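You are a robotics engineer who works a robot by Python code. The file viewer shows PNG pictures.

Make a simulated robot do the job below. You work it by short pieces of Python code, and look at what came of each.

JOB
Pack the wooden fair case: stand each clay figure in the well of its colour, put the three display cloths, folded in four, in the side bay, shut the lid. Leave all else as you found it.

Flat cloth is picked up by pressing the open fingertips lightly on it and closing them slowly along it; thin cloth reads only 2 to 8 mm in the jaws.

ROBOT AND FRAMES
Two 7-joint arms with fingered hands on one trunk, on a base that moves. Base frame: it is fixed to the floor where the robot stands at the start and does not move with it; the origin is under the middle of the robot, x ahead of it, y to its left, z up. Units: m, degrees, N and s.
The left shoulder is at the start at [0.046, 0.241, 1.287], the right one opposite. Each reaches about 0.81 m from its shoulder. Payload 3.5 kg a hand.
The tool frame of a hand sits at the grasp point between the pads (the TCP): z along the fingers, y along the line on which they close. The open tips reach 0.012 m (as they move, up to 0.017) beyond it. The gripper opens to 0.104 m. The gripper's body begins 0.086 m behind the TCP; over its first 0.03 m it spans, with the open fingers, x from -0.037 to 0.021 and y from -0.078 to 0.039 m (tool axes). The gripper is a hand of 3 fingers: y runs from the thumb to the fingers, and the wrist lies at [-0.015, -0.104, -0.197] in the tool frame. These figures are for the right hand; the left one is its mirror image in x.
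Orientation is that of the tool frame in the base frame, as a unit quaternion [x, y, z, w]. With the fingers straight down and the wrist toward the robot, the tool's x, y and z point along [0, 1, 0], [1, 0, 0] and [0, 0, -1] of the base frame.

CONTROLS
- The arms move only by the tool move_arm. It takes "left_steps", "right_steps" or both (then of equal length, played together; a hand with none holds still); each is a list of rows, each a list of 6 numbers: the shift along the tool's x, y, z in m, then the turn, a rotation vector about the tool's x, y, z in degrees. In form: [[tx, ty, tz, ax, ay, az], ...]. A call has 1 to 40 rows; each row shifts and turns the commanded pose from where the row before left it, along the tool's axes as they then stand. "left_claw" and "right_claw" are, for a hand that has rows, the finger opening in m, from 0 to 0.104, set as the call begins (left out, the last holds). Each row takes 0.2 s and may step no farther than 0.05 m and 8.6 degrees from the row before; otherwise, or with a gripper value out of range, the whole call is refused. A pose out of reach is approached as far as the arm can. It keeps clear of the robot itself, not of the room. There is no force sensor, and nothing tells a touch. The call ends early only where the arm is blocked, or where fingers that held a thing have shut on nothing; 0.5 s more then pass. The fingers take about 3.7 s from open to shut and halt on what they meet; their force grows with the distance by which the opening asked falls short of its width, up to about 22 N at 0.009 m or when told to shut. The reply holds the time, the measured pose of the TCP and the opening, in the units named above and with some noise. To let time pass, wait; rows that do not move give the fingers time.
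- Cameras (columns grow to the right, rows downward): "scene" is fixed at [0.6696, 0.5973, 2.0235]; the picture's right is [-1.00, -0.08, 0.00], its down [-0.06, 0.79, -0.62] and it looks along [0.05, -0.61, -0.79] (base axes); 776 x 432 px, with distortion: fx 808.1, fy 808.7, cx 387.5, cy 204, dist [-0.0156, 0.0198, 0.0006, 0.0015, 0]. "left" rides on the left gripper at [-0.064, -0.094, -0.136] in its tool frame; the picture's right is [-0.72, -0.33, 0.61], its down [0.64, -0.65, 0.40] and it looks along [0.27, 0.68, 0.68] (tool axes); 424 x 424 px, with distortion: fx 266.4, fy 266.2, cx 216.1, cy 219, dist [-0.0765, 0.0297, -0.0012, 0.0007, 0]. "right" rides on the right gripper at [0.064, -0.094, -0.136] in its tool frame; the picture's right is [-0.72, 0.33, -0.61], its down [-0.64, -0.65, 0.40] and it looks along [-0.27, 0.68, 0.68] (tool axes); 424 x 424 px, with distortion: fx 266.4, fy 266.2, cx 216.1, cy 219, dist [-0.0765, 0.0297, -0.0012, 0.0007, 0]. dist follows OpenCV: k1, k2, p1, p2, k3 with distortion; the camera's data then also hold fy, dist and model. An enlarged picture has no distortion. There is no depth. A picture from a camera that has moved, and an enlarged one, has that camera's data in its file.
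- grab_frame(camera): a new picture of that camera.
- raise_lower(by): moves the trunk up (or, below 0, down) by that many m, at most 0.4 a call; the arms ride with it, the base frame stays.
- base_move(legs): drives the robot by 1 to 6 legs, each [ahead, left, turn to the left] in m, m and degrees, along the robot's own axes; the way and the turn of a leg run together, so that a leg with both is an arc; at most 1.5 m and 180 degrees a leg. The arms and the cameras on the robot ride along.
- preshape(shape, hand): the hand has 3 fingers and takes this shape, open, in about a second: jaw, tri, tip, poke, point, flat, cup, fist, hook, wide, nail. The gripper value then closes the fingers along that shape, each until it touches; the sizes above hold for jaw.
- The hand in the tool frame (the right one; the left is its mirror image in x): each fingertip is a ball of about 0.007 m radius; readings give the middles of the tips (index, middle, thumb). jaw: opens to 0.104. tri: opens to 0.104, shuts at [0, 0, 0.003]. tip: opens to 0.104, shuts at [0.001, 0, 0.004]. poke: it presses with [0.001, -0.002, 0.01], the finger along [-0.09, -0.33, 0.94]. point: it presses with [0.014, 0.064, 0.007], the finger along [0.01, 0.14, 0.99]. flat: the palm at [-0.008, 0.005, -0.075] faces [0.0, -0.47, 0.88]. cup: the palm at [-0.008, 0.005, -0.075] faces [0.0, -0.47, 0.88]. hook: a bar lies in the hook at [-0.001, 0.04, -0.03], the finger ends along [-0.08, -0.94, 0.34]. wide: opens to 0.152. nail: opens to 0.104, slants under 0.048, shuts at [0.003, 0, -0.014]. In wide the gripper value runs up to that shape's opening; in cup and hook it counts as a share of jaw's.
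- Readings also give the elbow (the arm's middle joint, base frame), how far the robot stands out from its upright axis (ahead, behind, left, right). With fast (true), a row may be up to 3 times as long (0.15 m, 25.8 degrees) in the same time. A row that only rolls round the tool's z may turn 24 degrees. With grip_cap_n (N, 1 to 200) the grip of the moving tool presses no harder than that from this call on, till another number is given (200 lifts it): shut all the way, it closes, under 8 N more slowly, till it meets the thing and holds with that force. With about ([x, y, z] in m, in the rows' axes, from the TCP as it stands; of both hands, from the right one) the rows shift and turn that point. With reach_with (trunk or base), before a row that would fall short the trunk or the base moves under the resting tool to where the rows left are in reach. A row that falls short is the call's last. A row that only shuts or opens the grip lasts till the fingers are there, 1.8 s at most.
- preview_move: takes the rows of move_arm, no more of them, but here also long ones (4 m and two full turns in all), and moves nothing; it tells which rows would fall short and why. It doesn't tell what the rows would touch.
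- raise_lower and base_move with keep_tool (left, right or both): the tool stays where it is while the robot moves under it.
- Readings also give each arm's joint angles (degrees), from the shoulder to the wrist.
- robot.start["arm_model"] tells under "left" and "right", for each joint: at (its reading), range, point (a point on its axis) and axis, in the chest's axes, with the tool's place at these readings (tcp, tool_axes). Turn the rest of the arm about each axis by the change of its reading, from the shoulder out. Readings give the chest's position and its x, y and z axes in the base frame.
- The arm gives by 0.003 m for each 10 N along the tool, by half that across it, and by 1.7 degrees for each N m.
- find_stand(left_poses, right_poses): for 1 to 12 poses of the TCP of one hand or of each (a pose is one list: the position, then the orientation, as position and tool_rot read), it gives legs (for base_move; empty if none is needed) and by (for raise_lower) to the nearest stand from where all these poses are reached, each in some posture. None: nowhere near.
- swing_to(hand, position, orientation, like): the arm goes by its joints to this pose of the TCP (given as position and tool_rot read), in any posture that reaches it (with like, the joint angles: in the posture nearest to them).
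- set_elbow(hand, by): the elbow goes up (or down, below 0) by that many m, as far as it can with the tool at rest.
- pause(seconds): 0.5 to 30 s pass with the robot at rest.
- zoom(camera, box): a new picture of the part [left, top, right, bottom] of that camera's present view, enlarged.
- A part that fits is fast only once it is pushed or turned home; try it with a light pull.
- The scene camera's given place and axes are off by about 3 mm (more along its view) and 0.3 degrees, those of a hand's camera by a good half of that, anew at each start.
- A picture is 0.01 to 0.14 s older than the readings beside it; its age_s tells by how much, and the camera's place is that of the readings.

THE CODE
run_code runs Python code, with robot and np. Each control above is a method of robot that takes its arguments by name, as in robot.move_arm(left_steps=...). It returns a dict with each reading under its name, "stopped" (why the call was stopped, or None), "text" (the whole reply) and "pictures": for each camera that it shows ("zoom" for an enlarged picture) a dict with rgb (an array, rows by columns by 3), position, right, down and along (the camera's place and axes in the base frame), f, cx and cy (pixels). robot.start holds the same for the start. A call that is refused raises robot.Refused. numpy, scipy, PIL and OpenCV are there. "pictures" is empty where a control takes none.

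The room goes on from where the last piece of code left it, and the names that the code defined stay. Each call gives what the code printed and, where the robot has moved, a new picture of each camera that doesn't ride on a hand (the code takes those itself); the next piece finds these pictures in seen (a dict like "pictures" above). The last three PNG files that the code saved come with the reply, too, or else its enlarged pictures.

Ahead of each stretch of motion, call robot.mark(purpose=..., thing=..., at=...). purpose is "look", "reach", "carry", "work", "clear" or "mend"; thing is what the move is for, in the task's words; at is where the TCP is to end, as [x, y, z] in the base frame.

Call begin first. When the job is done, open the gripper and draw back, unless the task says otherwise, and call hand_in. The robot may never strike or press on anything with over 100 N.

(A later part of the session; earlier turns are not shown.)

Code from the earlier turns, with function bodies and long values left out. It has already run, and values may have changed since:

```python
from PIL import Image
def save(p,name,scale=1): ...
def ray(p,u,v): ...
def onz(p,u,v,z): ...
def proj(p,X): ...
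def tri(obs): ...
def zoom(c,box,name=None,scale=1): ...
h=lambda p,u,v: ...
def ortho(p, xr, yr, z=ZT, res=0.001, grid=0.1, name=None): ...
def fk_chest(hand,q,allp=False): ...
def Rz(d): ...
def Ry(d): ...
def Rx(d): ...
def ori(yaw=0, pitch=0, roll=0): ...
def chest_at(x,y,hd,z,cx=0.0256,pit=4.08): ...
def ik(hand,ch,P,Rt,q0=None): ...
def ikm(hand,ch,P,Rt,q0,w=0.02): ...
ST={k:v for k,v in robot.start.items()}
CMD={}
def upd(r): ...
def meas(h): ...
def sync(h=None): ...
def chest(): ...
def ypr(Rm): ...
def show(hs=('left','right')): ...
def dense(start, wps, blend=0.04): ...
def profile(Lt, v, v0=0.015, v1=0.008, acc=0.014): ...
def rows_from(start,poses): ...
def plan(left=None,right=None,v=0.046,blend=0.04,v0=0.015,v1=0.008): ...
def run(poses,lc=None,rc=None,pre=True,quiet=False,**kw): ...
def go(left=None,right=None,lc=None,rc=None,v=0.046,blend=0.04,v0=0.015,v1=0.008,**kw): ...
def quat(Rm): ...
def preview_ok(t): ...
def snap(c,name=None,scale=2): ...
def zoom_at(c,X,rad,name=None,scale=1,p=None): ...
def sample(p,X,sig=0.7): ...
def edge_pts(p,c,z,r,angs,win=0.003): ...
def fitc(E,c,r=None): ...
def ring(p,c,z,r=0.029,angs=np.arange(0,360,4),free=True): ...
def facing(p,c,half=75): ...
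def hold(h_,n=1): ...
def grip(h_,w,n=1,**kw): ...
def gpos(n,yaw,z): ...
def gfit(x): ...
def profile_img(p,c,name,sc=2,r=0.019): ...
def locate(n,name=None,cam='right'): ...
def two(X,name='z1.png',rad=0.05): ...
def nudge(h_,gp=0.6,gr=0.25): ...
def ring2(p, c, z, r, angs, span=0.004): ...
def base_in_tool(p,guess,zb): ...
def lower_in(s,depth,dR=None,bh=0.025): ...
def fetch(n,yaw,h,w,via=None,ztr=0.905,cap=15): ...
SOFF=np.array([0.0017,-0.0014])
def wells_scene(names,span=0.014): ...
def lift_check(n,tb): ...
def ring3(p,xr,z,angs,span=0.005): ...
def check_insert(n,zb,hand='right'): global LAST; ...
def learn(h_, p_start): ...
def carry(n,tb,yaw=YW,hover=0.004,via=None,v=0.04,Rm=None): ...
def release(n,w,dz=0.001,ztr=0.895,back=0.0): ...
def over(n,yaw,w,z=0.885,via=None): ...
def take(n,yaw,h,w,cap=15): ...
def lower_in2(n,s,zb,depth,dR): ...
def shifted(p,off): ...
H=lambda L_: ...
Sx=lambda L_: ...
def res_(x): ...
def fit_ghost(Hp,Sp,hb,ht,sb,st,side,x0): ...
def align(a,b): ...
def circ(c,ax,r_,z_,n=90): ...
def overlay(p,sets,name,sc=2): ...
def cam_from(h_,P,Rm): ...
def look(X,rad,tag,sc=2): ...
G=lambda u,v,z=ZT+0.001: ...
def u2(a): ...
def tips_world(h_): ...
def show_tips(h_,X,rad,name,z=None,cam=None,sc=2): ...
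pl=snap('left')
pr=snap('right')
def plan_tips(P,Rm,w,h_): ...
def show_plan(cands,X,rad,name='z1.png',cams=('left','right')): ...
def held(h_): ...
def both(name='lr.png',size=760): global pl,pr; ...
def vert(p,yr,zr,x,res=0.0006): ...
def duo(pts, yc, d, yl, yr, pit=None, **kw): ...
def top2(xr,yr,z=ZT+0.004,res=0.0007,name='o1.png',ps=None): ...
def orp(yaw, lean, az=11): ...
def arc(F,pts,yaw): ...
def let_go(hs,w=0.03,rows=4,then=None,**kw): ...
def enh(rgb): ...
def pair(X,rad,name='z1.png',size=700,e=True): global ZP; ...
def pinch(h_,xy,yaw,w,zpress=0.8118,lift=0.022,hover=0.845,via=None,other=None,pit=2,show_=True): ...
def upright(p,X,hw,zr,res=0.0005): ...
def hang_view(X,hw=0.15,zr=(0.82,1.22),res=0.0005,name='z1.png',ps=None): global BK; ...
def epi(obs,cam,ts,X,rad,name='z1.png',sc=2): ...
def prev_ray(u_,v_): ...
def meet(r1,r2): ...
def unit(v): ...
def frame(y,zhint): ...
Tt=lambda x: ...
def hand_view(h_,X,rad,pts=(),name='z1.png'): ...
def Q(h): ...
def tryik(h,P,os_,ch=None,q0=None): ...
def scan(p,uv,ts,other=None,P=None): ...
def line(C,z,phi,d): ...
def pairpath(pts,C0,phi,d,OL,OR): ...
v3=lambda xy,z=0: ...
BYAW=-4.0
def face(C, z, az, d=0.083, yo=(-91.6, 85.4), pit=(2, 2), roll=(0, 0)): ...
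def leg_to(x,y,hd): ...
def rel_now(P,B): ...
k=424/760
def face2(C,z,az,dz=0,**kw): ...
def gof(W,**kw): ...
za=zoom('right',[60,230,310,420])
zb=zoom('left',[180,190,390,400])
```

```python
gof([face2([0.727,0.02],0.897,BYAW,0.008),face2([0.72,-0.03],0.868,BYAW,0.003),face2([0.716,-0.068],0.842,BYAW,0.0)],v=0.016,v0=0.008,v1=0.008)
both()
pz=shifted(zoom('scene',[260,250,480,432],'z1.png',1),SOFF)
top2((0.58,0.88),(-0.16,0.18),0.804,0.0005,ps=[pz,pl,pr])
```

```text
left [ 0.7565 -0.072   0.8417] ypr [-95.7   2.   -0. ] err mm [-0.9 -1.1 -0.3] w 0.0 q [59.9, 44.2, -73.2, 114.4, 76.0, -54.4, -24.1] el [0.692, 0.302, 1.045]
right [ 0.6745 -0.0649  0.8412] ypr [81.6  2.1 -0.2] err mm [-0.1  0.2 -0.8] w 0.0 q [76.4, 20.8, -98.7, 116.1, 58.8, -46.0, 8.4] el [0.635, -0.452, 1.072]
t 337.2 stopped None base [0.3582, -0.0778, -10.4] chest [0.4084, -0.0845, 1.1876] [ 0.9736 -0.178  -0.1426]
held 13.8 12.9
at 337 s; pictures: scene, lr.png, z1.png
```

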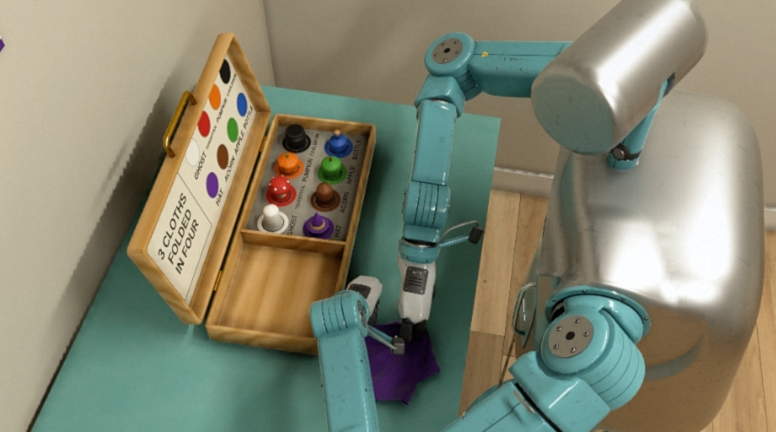

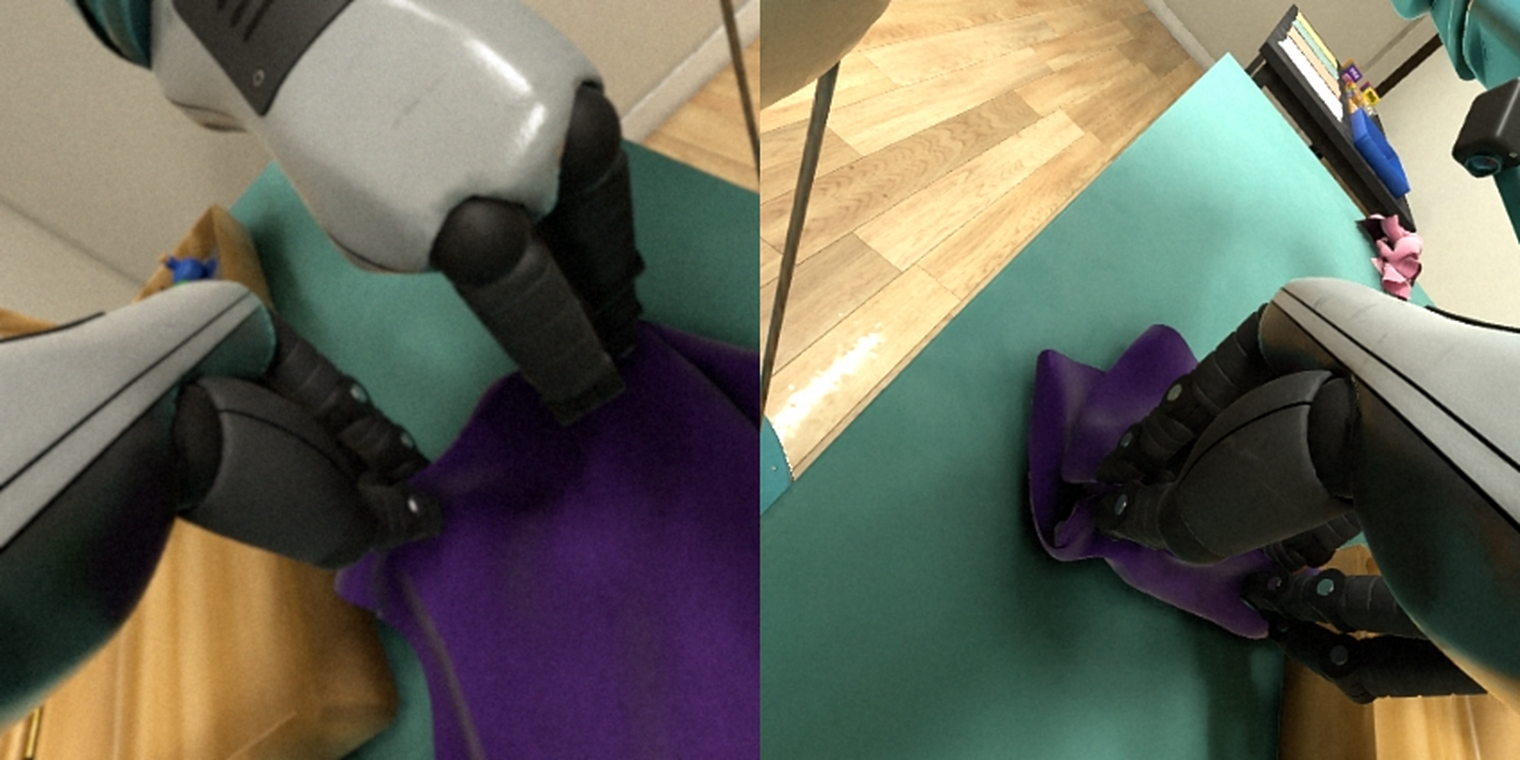

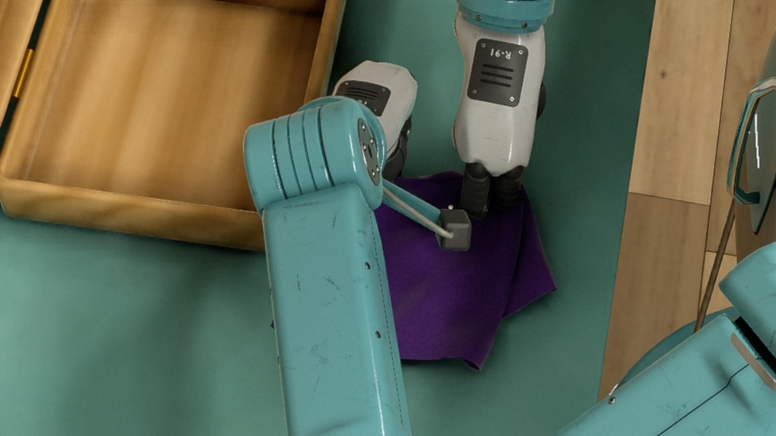

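```python
top2((0.6,0.86),(-0.12,0.14),0.804,0.0005,ps=[pz,pl,pr])
```

```text
at 337 s; pictures: o1.png
```

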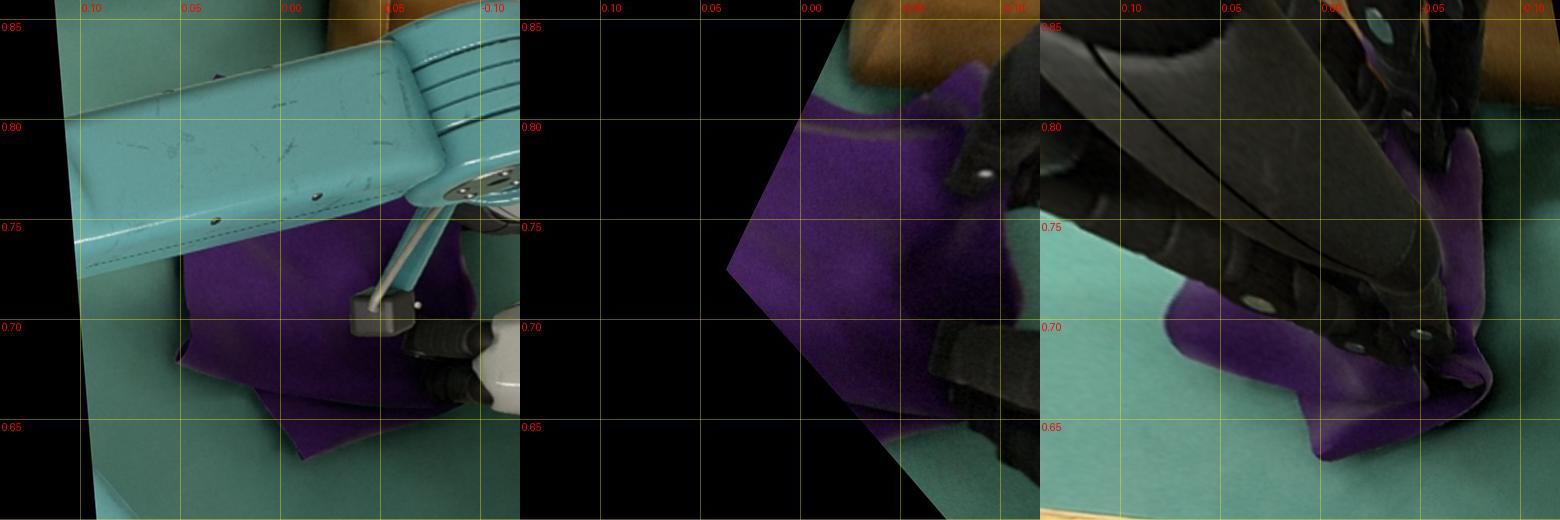

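```python
tryik('right',[0.775,0.06,1.01],[(84,2,-25)]); tryik('right',[0.81,0.06,0.96],[(84,2,-30),(84,2,-45)]); tryik('left',[0.88,0.06,1.04],[(-96,2,0)])
```

```text
r [0.775 0.06  1.01 ] (84, 2, -25) [ 99.  -5. -89.  99.  59. -56.  11.] e 0.0 m 18 el [ 0.69 -0.32  1.19]
r [0.81 0.06 0.96] (84, 2, -30) [ 89.  -6. -91.  94.  47. -55.   5.] e 0.0 m 17 el [ 0.68 -0.32  1.14]
r [0.81 0.06 0.96] (84, 2, -45) [ 82.  -6. -91. 101.  25. -62.   7.] e 0.0 m 17 el [ 0.68 -0.32  1.1 ]
l [0.88 0.06 1.04] (-96, 2, 0) [ 80.  53. -54.  94. 109. -85. -46.] e 0.0 m 30 el [0.7  0.34 1.14]
at 337 s; pictures: none, as the robot has not moved
```

```python
robot.mark(purpose='mend',thing='purple display cloth',at=[0.875,0.06,1.04])
gof([face([0.735,-0.01],0.92,BYAW),face([0.79,0.045],1.005,BYAW),face([0.833,0.063],1.035,BYAW)],v=0.03,v1=0.01,quiet=True)
let_go(['right'],0.045,3,then=dict(right=[([0.755,0.066,1.03],ori(84,2,-22))],v=0.02))
robot.pause(seconds=0.7)
print(held('left'))
both()
pz=shifted(zoom('scene',[200,270,420,432],'z1.png',1),SOFF)
```

```text
held 13.8 12.9
right [0.755  0.0657 1.03  ] ypr [ 83.9   2.1 -22. ] err mm [ 0.  -0.3  0. ] w 0.0452 q [107.4, -6.0, -91.3, 100.4, 67.4, -52.7, 15.5] el [0.684, -0.319, 1.229]
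t 343.5 stopped None base [0.3582, -0.0778, -10.4] chest [0.4088, -0.0846, 1.1861] [ 0.9735 -0.178  -0.1438]
13.8
at 344 s; pictures: scene, lr.png, z1.png
```

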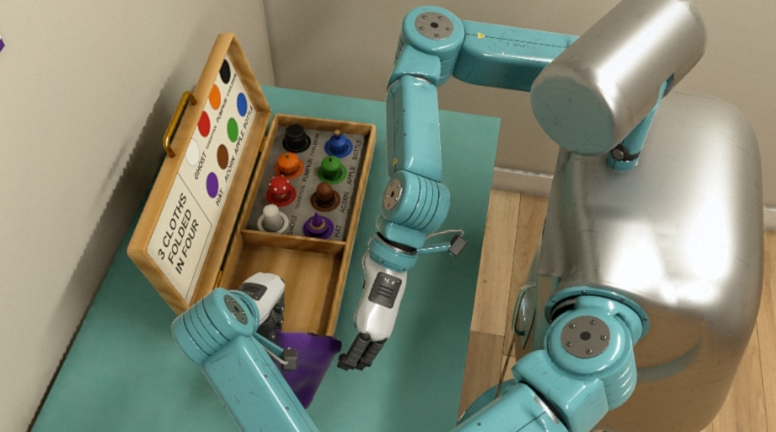

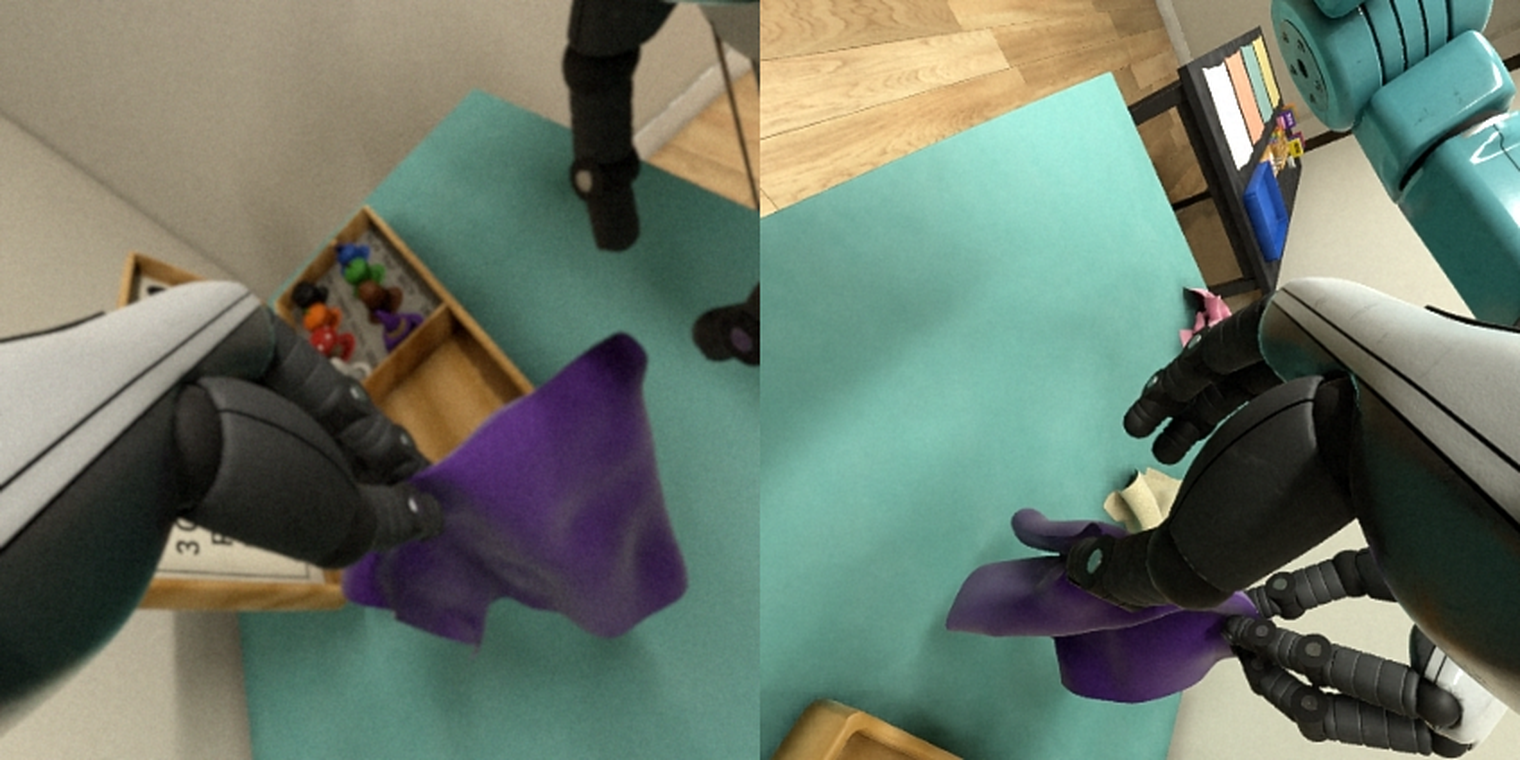

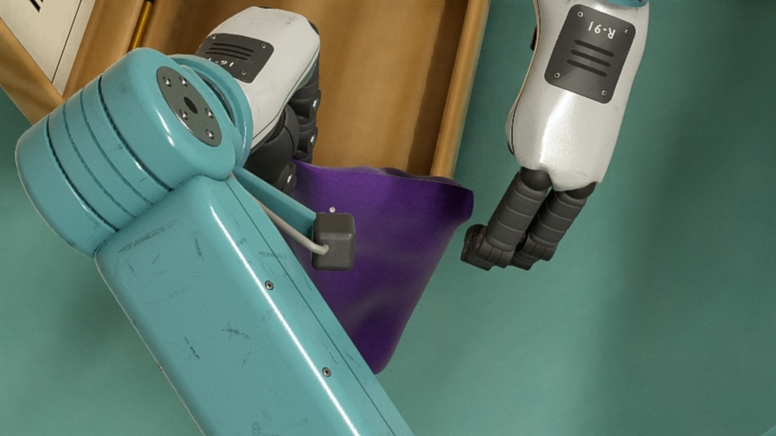

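```python
za=zoom('right',[90,240,290,420]); zb=zoom('left',[180,170,400,390])
Image.fromarray(enh(za['rgb'])).resize((848,848),Image.LANCZOS).save('z1.png')
Image.fromarray(enh(zb['rgb'])).resize((848,848),Image.LANCZOS).save('z2.png')
PL=np.array(ST['left_position']); print(PL)
print('arch',tri([(pl,625*k,340*k),(pz,468,197)]))
print('trail near',tri([(pr,262*k,515*k),(pl,685*k,585*k)]))
print('lead near?'); scan(pr,(187*k,627*k),np.arange(0.2,0.34,0.02),pl)
print('lead far?'); scan(pr,(302*k,685*k),np.arange(0.26,0.42,0.02),pl)
```

```text
[0.874  0.0593 1.0346]
arch (array([0.7795, 0.0589, 1.007 ]), [0.0007, 0.0007])
trail near (array([0.8311, 0.1059, 0.8833]), [0.0006, 0.0006])
lead near?
   0.2 [0.7535 0.0088 0.9699] 0.146 [[343. 162.]]
   0.22 [0.7652 0.0118 0.954 ] 0.143 [[341. 183.]]
   0.24 [0.777  0.0148 0.9381] 0.144 [[339. 202.]]
   0.26 [0.7888 0.0178 0.9223] 0.147 [[337. 219.]]
   0.28 [0.8006 0.0208 0.9064] 0.153 [[335. 235.]]
   0.3 [0.8124 0.0237 0.8905] 0.161 [[333. 250.]]
   0.32 [0.8242 0.0267 0.8746] 0.171 [[332. 264.]]
   0.34 [0.836  0.0297 0.8588] 0.182 [[330. 277.]]
lead far?
   0.26 [0.833  0.0124 0.9628] 0.095 [[283. 230.]]
   0.28 [0.8482 0.0149 0.9501] 0.099 [[279. 248.]]
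   0.3 [0.8634 0.0175 0.9373] 0.106 [[275. 264.]]
   0.32 [0.8786 0.0201 0.9246] 0.117 [[272. 280.]]
   0.34 [0.8938 0.0226 0.9118] 0.13 [[268. 294.]]
   0.36 [0.909  0.0252 0.8991] 0.144 [[265. 307.]]
   0.38 [0.9241 0.0278 0.8863] 0.16 [[262. 319.]]
   0.4 [0.9393 0.0304 0.8735] 0.176 [[260. 330.]]
at 344 s; pictures: z1.png, z2.png
```

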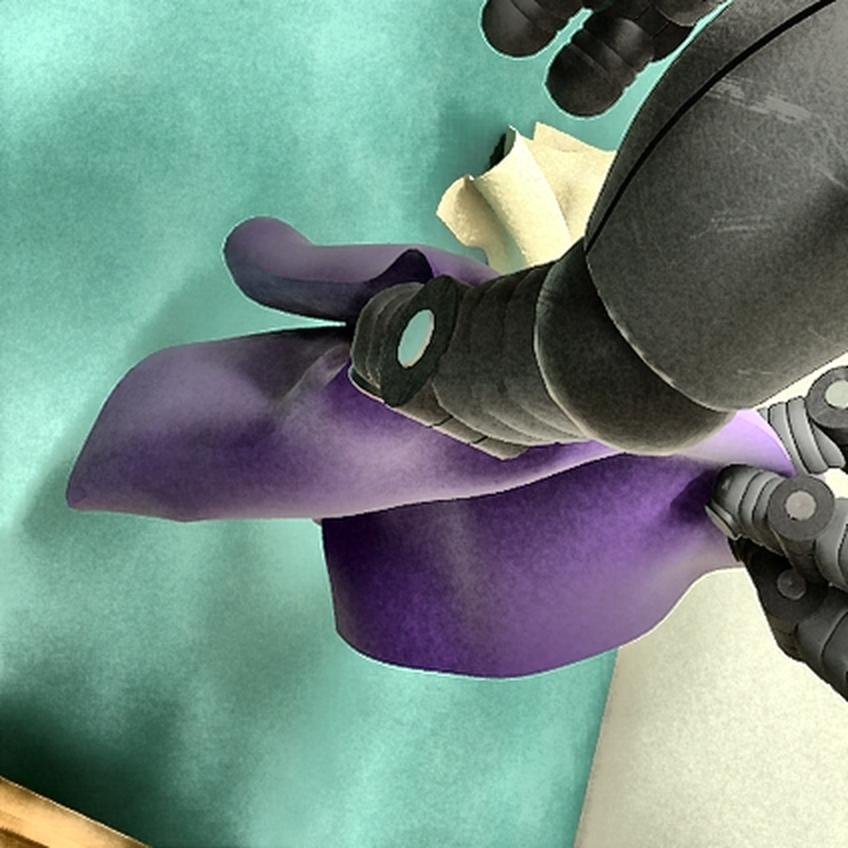

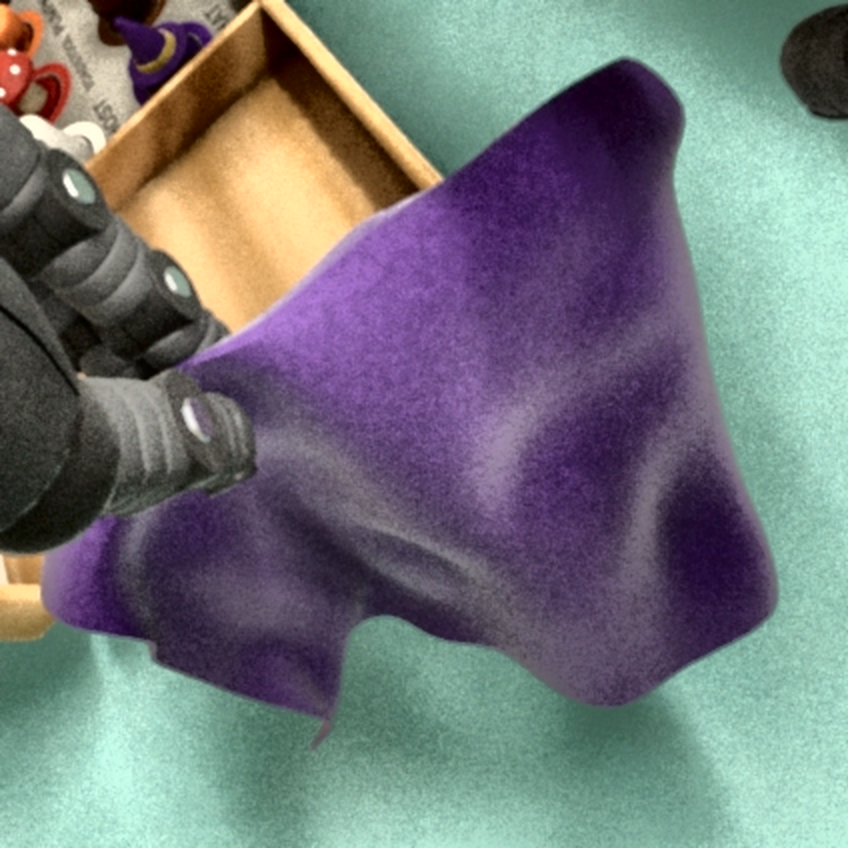

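```python
robot.mark(purpose='reach',thing='purple display cloth',at=[0.801,0.06,1.003])
go(right=[([0.787,0.062,1.024],ori(86,2,-18)),([0.801,0.061,1.002],ori(87,2,-16))],rc=0.054,v=0.014,v1=0.005,blend=0.01)
both()
```

```text
right [0.8013 0.0606 1.0019] ypr [ 87.3   1.9 -16.1] err mm [ 0.3 -0.4 -0.1] w 0.0535 q [101.0, -6.0, -91.2, 86.0, 81.0, -48.6, -6.8] el [0.688, -0.319, 1.197]
t 345.9 stopped None base [0.3582, -0.0778, -10.4] chest [0.4087, -0.0847, 1.1863] [ 0.9735 -0.178  -0.1437]
at 346 s; pictures: scene, lr.png
```

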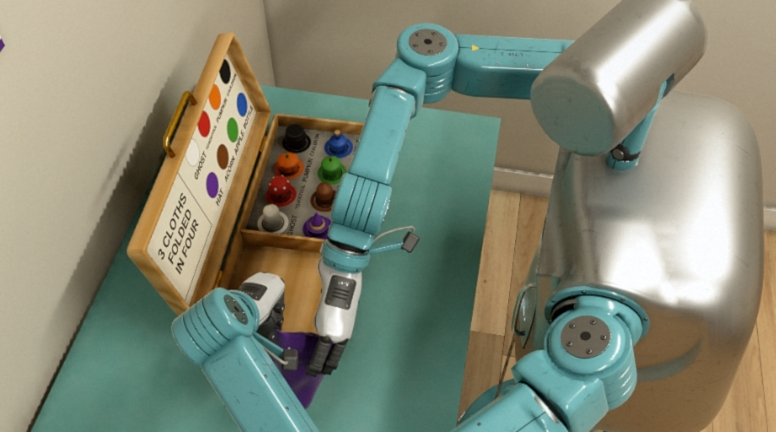

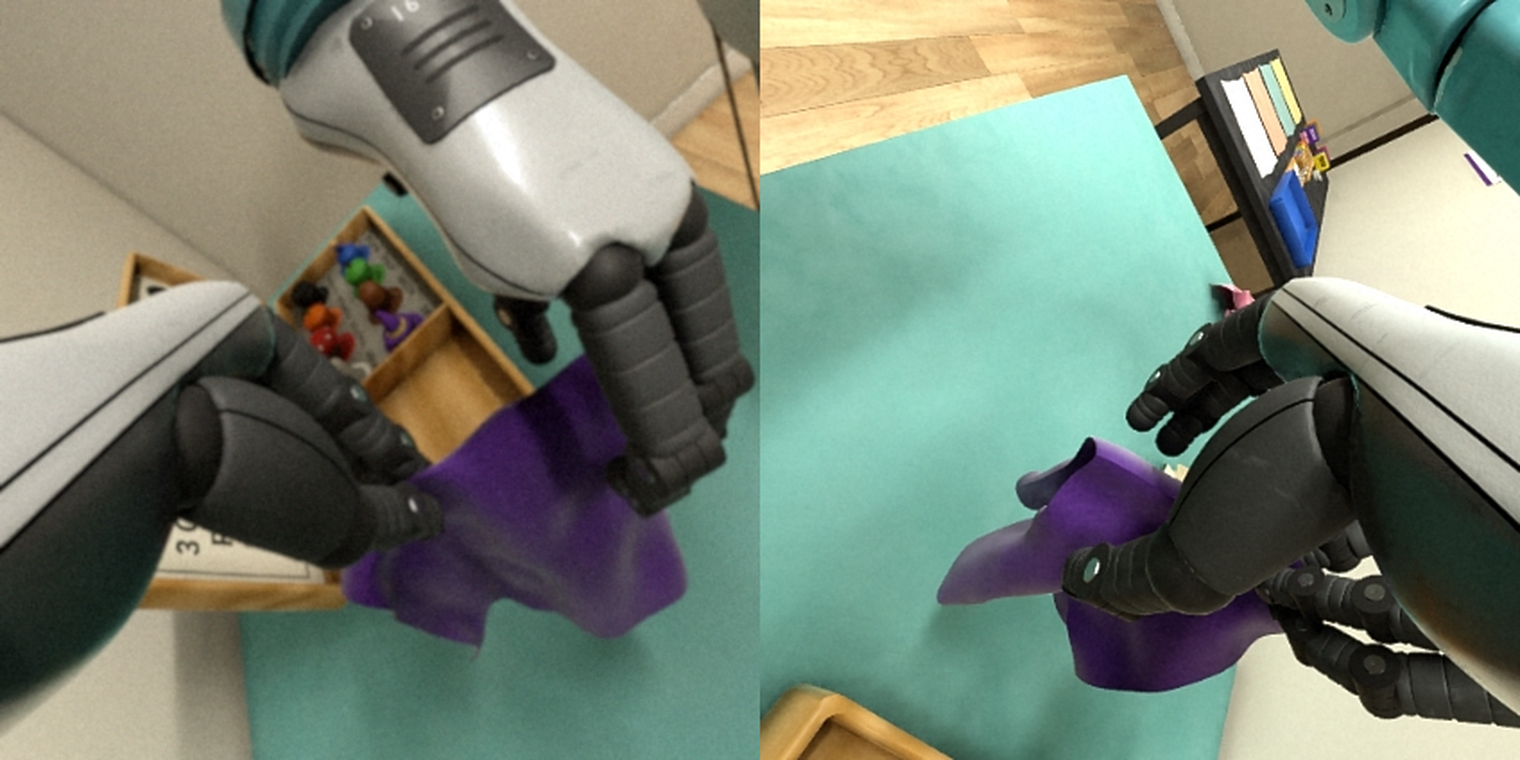

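```python
grip('right',0.0,grip_cap_n=22,quiet=True)
if ST['right_gripper_width']>0.012: grip('right',0.0,quiet=True)
print(held('right'),ST['right_fingertips'],np.linalg.norm(CMD['left'][0]-CMD['right'][0]))
robot.mark(purpose='carry',thing='purple display cloth',at=[0.94,-0.19,0.83])
gof([face([0.86,0.085],1.0,BYAW,d=0.080,pit=(3,4))],v=0.014,v0=0.008)
both()
pz=shifted(zoom('scene',[180,270,400,432],'z1.png',1),SOFF)
```

```text
14.5 [[0.0041, 0.0051, 0.0054], [-0.0108, 0.0037, 0.005], [-0.0007, -0.0101, 0.0045]] 0.08048105704355872
left [0.8997 0.0808 0.9999] ypr [-95.6   3.1   0.2] err mm [-0.2 -1.4 -0.1] w 0.0 q [77.1, 54.5, -57.6, 88.2, 110.0, -81.0, -55.1] el [0.697, 0.343, 1.129]
right [0.8198 0.0874 1.0001] ypr [81.5  4.1 -0.2] err mm [-0.3 -0.4  0.1] w 0.0 q [95.0, -14.0, -84.7, 64.1, 95.9, -54.4, -17.4] el [0.683, -0.277, 1.172]
t 350.8 stopped None base [0.3582, -0.0778, -10.4] chest [0.4083, -0.0847, 1.1878] [ 0.9737 -0.178  -0.1424]
held 13.8 14.7
at 352 s; pictures: scene, lr.png, z1.png
```

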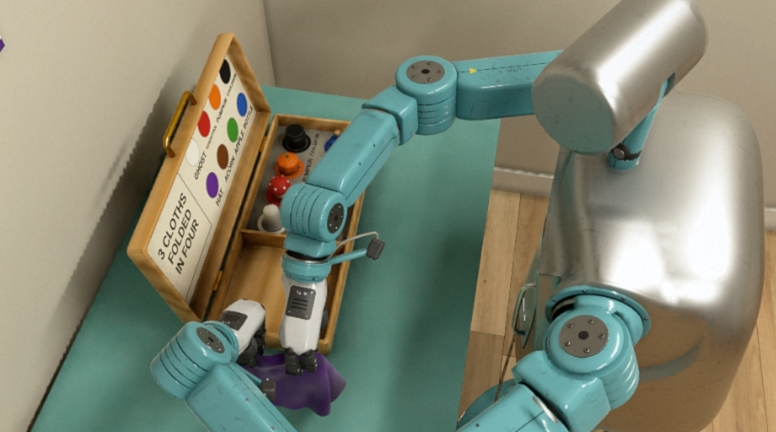

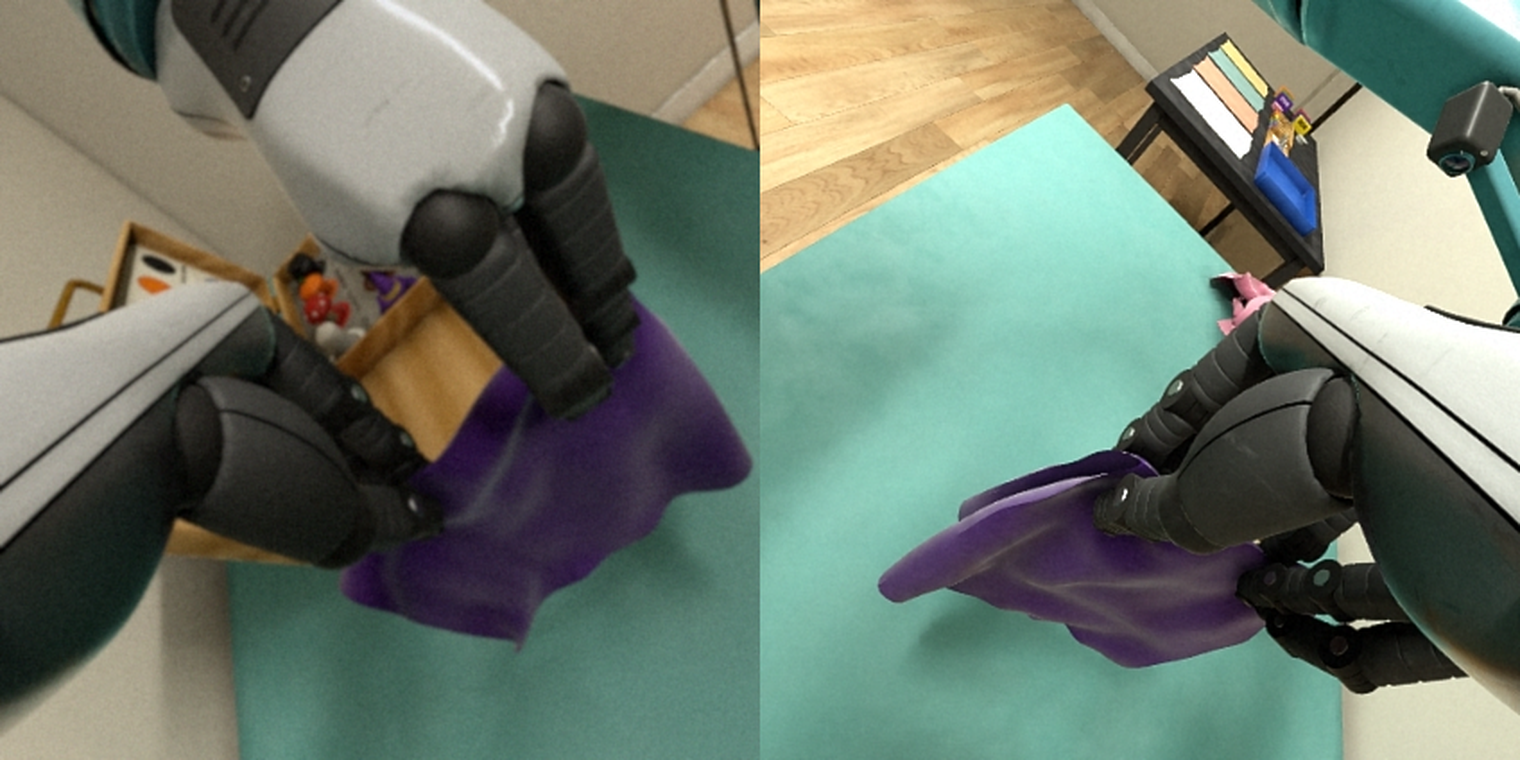

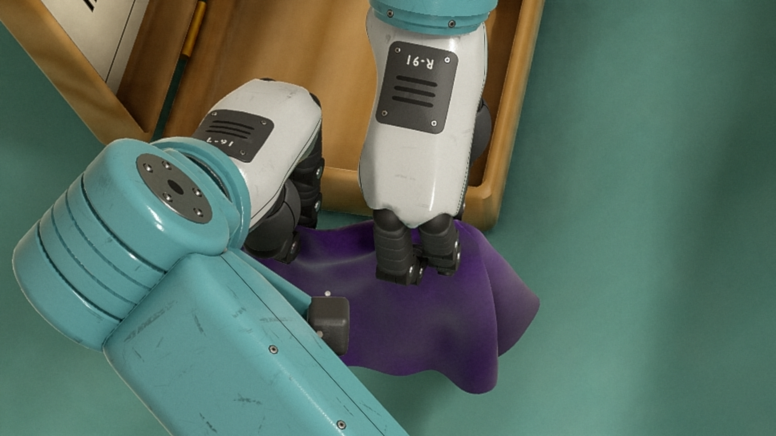

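```python
print('lead near',tri([(pr,120*k,588*k),(pz,539,303)]))
print('trail near',tri([(pr,200*k,512*k),(pl,748*k,470*k),(pz,490,388)]))
for z in (0.85,0.86,0.87): print(z,onz(pr,378*k,668*k,z),onz(pl,520*k,652*k,z))
```

```text
lead near (array([0.7765, 0.0553, 0.8729]), [0.0004, 0.0004])
trail near (array([0.7971, 0.1077, 0.8683]), [0.001, 0.0008, 0.0014])
0.85 [0.9494 0.0738 0.85  ] [0.9494 0.1021 0.85  ]
0.86 [0.9418 0.071  0.86  ] [0.9457 0.1052 0.86  ]
0.87 [0.9343 0.0682 0.87  ] [0.9421 0.1082 0.87  ]
at 352 s; pictures: none, as the robot has not moved
```

```python
kw=dict(d=0.080)
gof([face([0.90,0.04],0.955,BYAW,pit=(4,4),**kw),face([0.915,-0.02],0.942,BYAW,pit=(4,3),**kw),face([0.913,-0.075],0.935,BYAW,pit=(5,2),**kw),face([0.910,-0.115],0.918,BYAW,pit=(5,2),**kw),face([0.907,-0.16],0.892,BYAW,pit=(6,2),**kw)],v=0.02,v0=0.008,v1=0.008)
both()
pz=shifted(zoom('scene',[170,200,400,380],'z1.png',1),SOFF)
top2((0.79,1.04),(-0.26,-0.01),0.808,0.0005,ps=[pz,pl,pr])
```

```text
left [ 0.9469 -0.1634  0.8917] ypr [-95.6   5.9  -0.1] err mm [-0.  -0.6 -0.3] w 0.0 q [76.7, 12.2, -65.3, 51.1, 97.0, -65.9, -58.8] el [0.757, 0.135, 1.085]
right [ 0.8678 -0.1573  0.8916] ypr [81.5  2.2 -0.2] err mm [ 0.7 -0.1 -0.4] w 0.0 q [82.8, 19.5, -84.5, 75.6, 102.3, -56.1, -45.0] el [0.651, -0.448, 1.108]
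t 355.6 stopped None base [0.3582, -0.0778, -10.4] chest [0.4087, -0.0845, 1.1866] [ 0.9735 -0.178  -0.1434]
held 13.8 14.7
at 356 s; pictures: scene, lr.png, z1.png, o1.png
```

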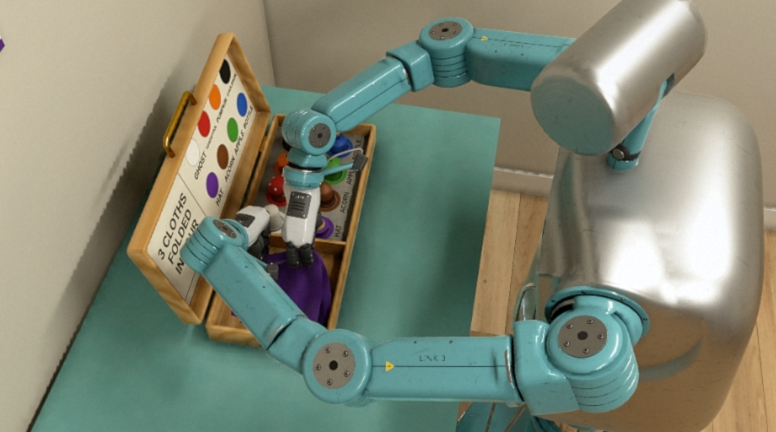

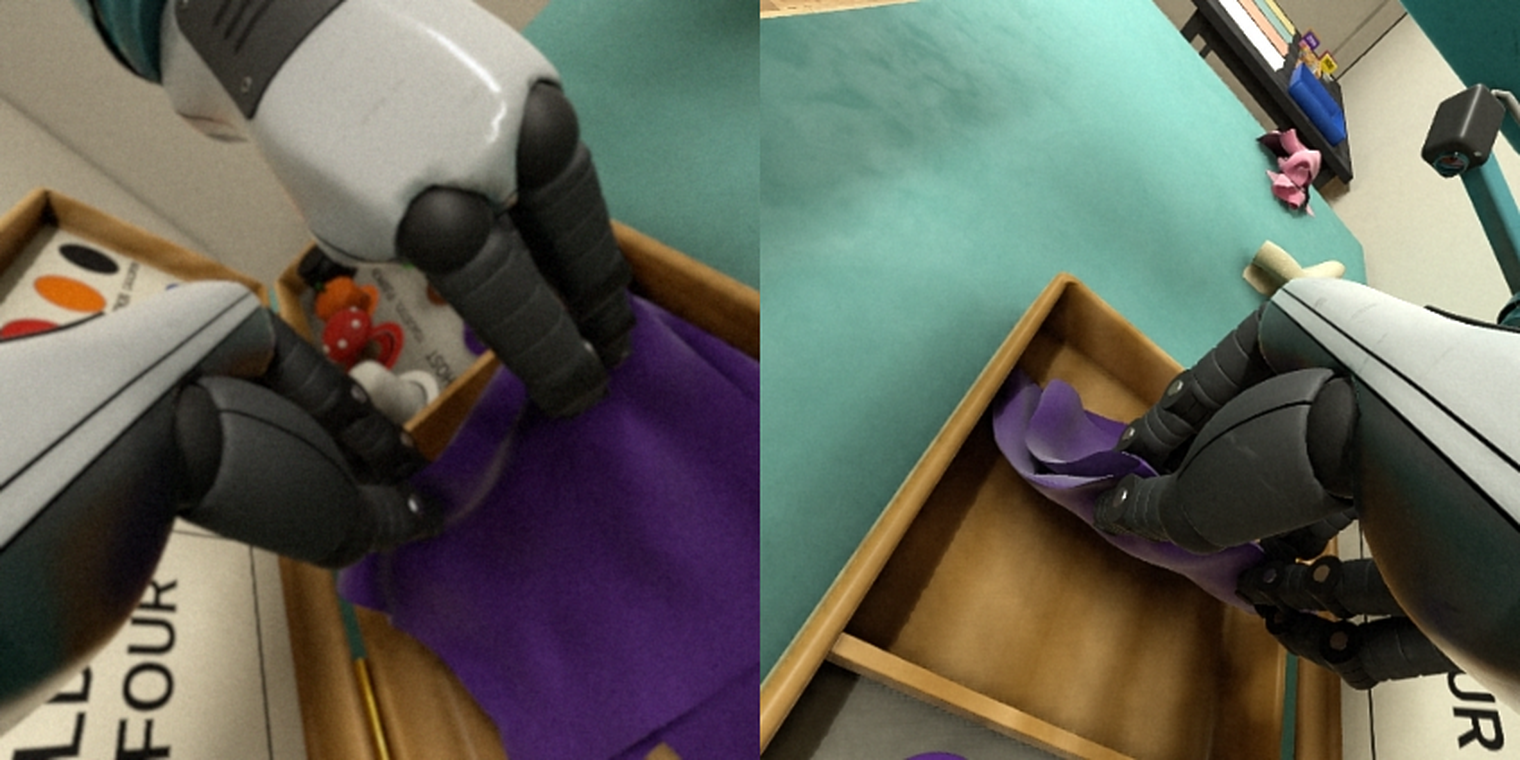

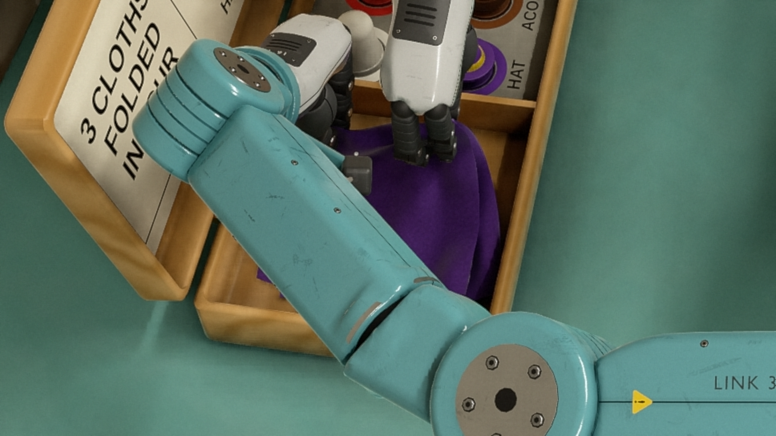

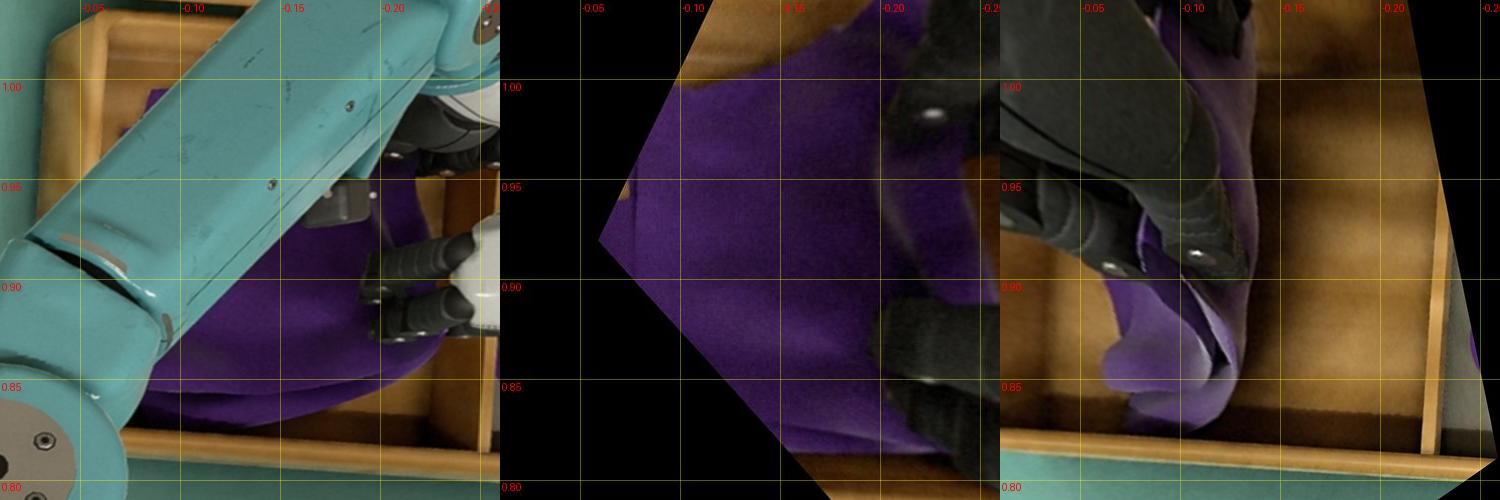

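```python
gof([face([0.905,-0.181],0.862,BYAW,pit=(7,1),**kw),face([0.904,-0.189],0.836,BYAW,pit=(8,0),**kw)],v=0.014,v0=0.008,v1=0.005,quiet=True)
robot.mark(purpose='clear',thing='purple display cloth',at=[0.944,-0.19,0.92])
W=[face([0.904,-0.191],0.87,BYAW,pit=(8,0),**kw),face([0.904,-0.18],0.935,BYAW,pit=(6,2),**kw)]
let_go(['left','right'],0.026,4,then=dict(left=[w[0] for w in W],right=[w[1] for w in W],v=0.02))
both()
pz=shifted(zoom('scene',[170,200,400,380],'z1.png',1),SOFF)
top2((0.79,1.04),(-0.26,-0.01),0.812,0.0005,ps=[pz,pl,pr])
```

```text
held 13.8 14.7
left [ 0.9441 -0.1835  0.9347] ypr [-95.6   6.   -0.1] err mm [ 0.2 -0.7 -0.3] w 0.0262 q [81.2, 10.7, -66.3, 52.1, 97.9, -67.3, -53.9] el [0.763, 0.125, 1.108]
right [ 0.8639 -0.1774  0.9347] ypr [81.4  2.   0. ] err mm [-0.2 -0.2 -0.3] w 0.027 q [86.6, 23.3, -82.8, 79.7, 104.4, -60.1, -42.8] el [0.646, -0.467, 1.131]
t 360.5 stopped None base [0.3582, -0.0778, -10.4] chest [0.4083, -0.0846, 1.1878] [ 0.9737 -0.178  -0.1424]
at 361 s; pictures: scene, lr.png, z1.png, o1.png
```

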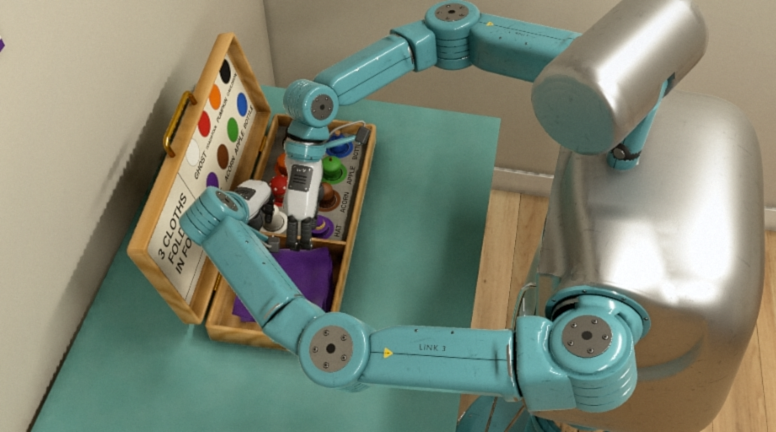

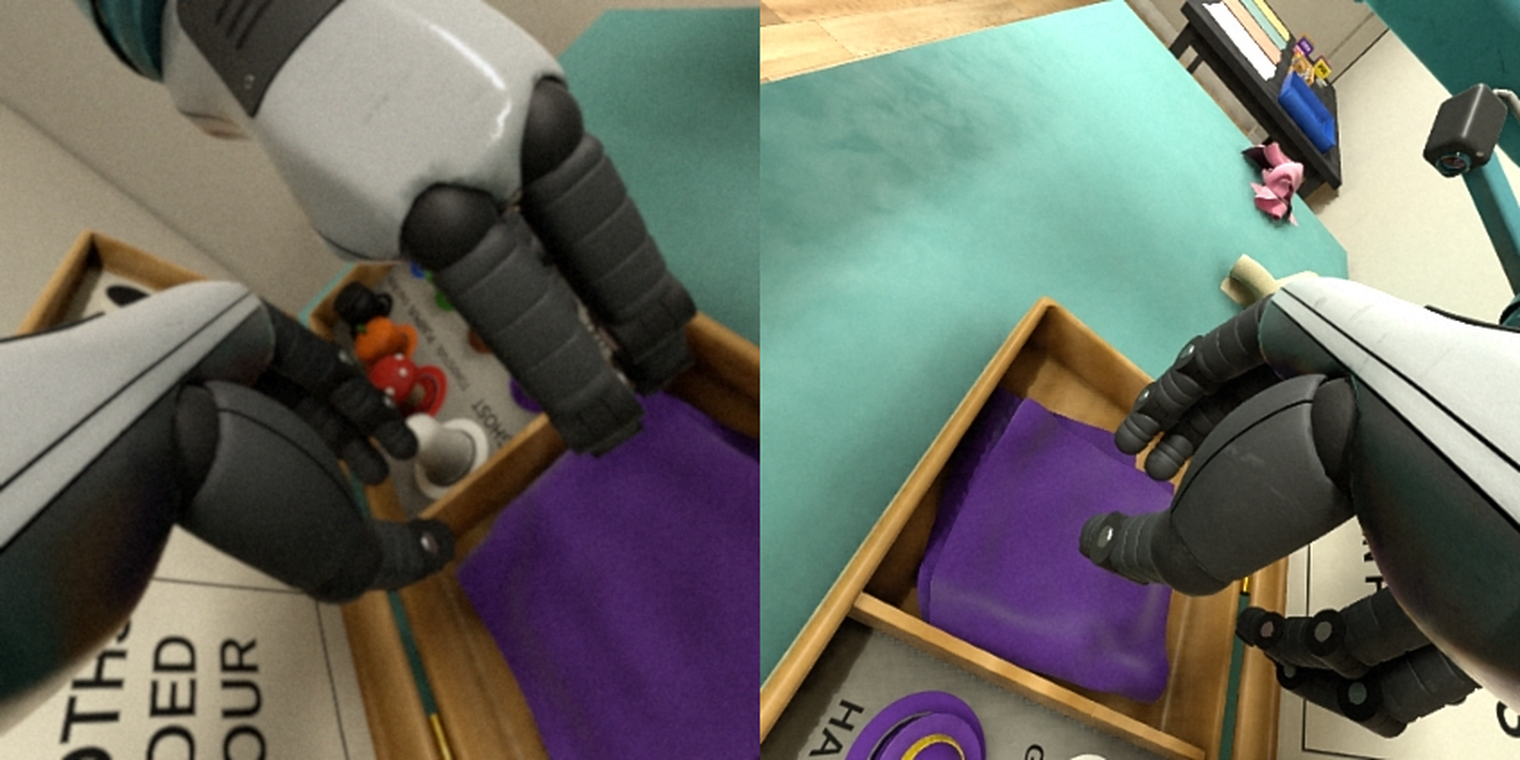

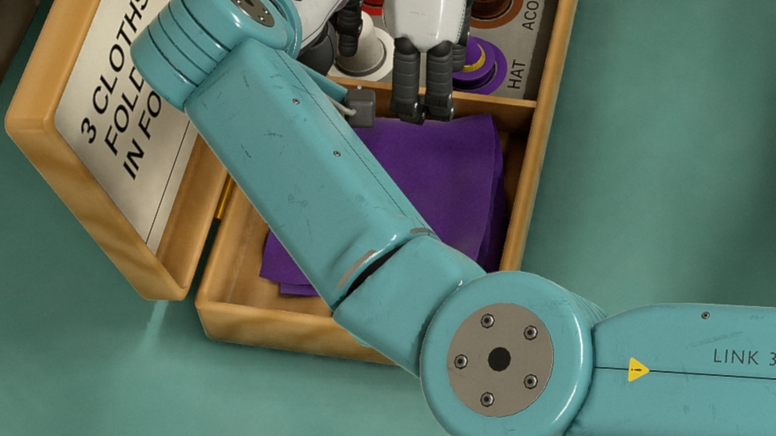

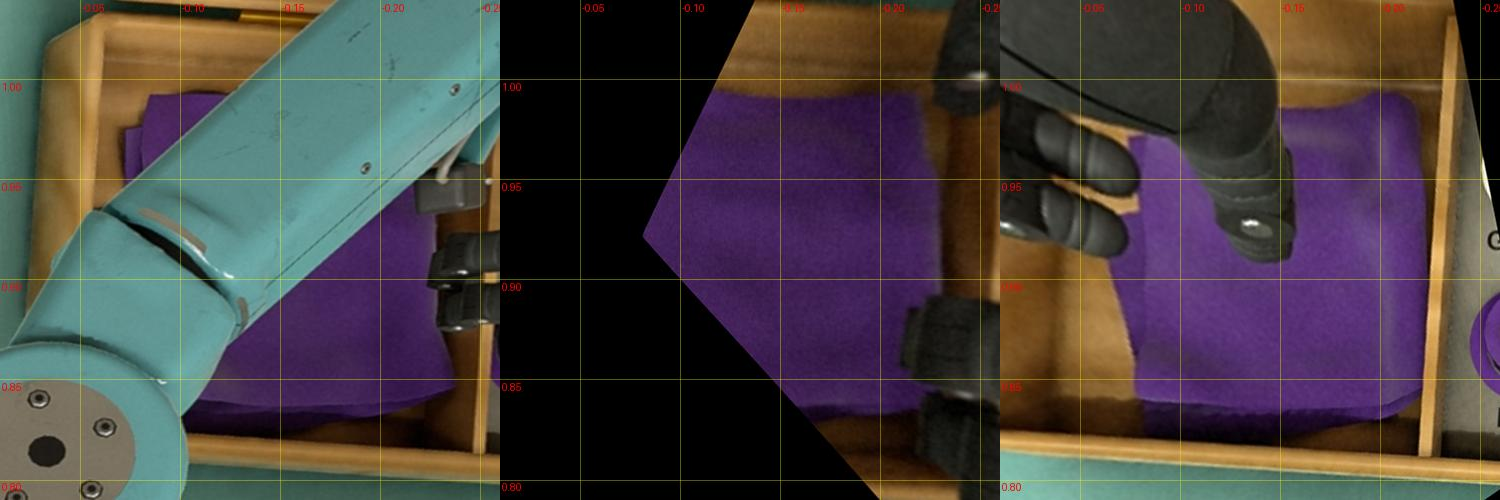

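```python
Bc=np.array([0.40,0.30,0.0])
def pre(P,o,B):
    # pose now, such that after driving to B it is P,o
    bh=ST['robot x, y, heading'][2]
    return (np.r_[rel_now(P,B),P[2]],ori(o[0]+bh-B[2],*o[1:]))
Lp=pre([0.93,0.40,0.98],(-35,5,0),Bc); Rp=pre([0.90,0.13,0.96],(25,3,0),Bc)
print(Lp[0],Rp[0],leg_to(*Bc))
robot.mark(purpose='reach',thing='cream display cloth',at=[0.90,0.13,0.96])
go(left=[([0.93,-0.12,0.97],ori(-80,6,0)),Lp],right=[([0.845,-0.25,0.96],ori(55,2,0)),Rp],lc=0.05,rc=0.05,v=0.04,quiet=True)
r=upd(robot.base_move(legs=[leg_to(*Bc)])); sync(); show()
both()
pz=shifted(zoom('scene',[170,200,400,380],'z1.png',2),SOFF)
```

```text
[ 0.8975 -0.0751  0.98  ] [ 0.8193 -0.3353  0.96  ] [0.007397129729584037, 0.38055578300167114, 10.4]
left [0.9335 0.3868 0.9799] ypr [-35.9   5.    0.2] err mm [0. 0. 0.] w 0.0491 q [80.4, 41.3, -71.0, 111.5, 57.1, -65.6, 34.6] el [0.714, 0.712, 1.118]
right [0.8999 0.118  0.9597] ypr [24.2  3.   0.3] err mm [0. 0. 0.] w 0.049 q [91.1, 56.5, -88.3, 121.5, 55.7, -59.0, 48.7] el [0.656, -0.182, 1.161]
t 366.4 stopped None base [0.4019, 0.2996, -0.6] chest [0.4528, 0.2967, 1.1869] [ 0.9896 -0.0129 -0.1432]
at 366 s; pictures: scene, lr.png, z1.png
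```

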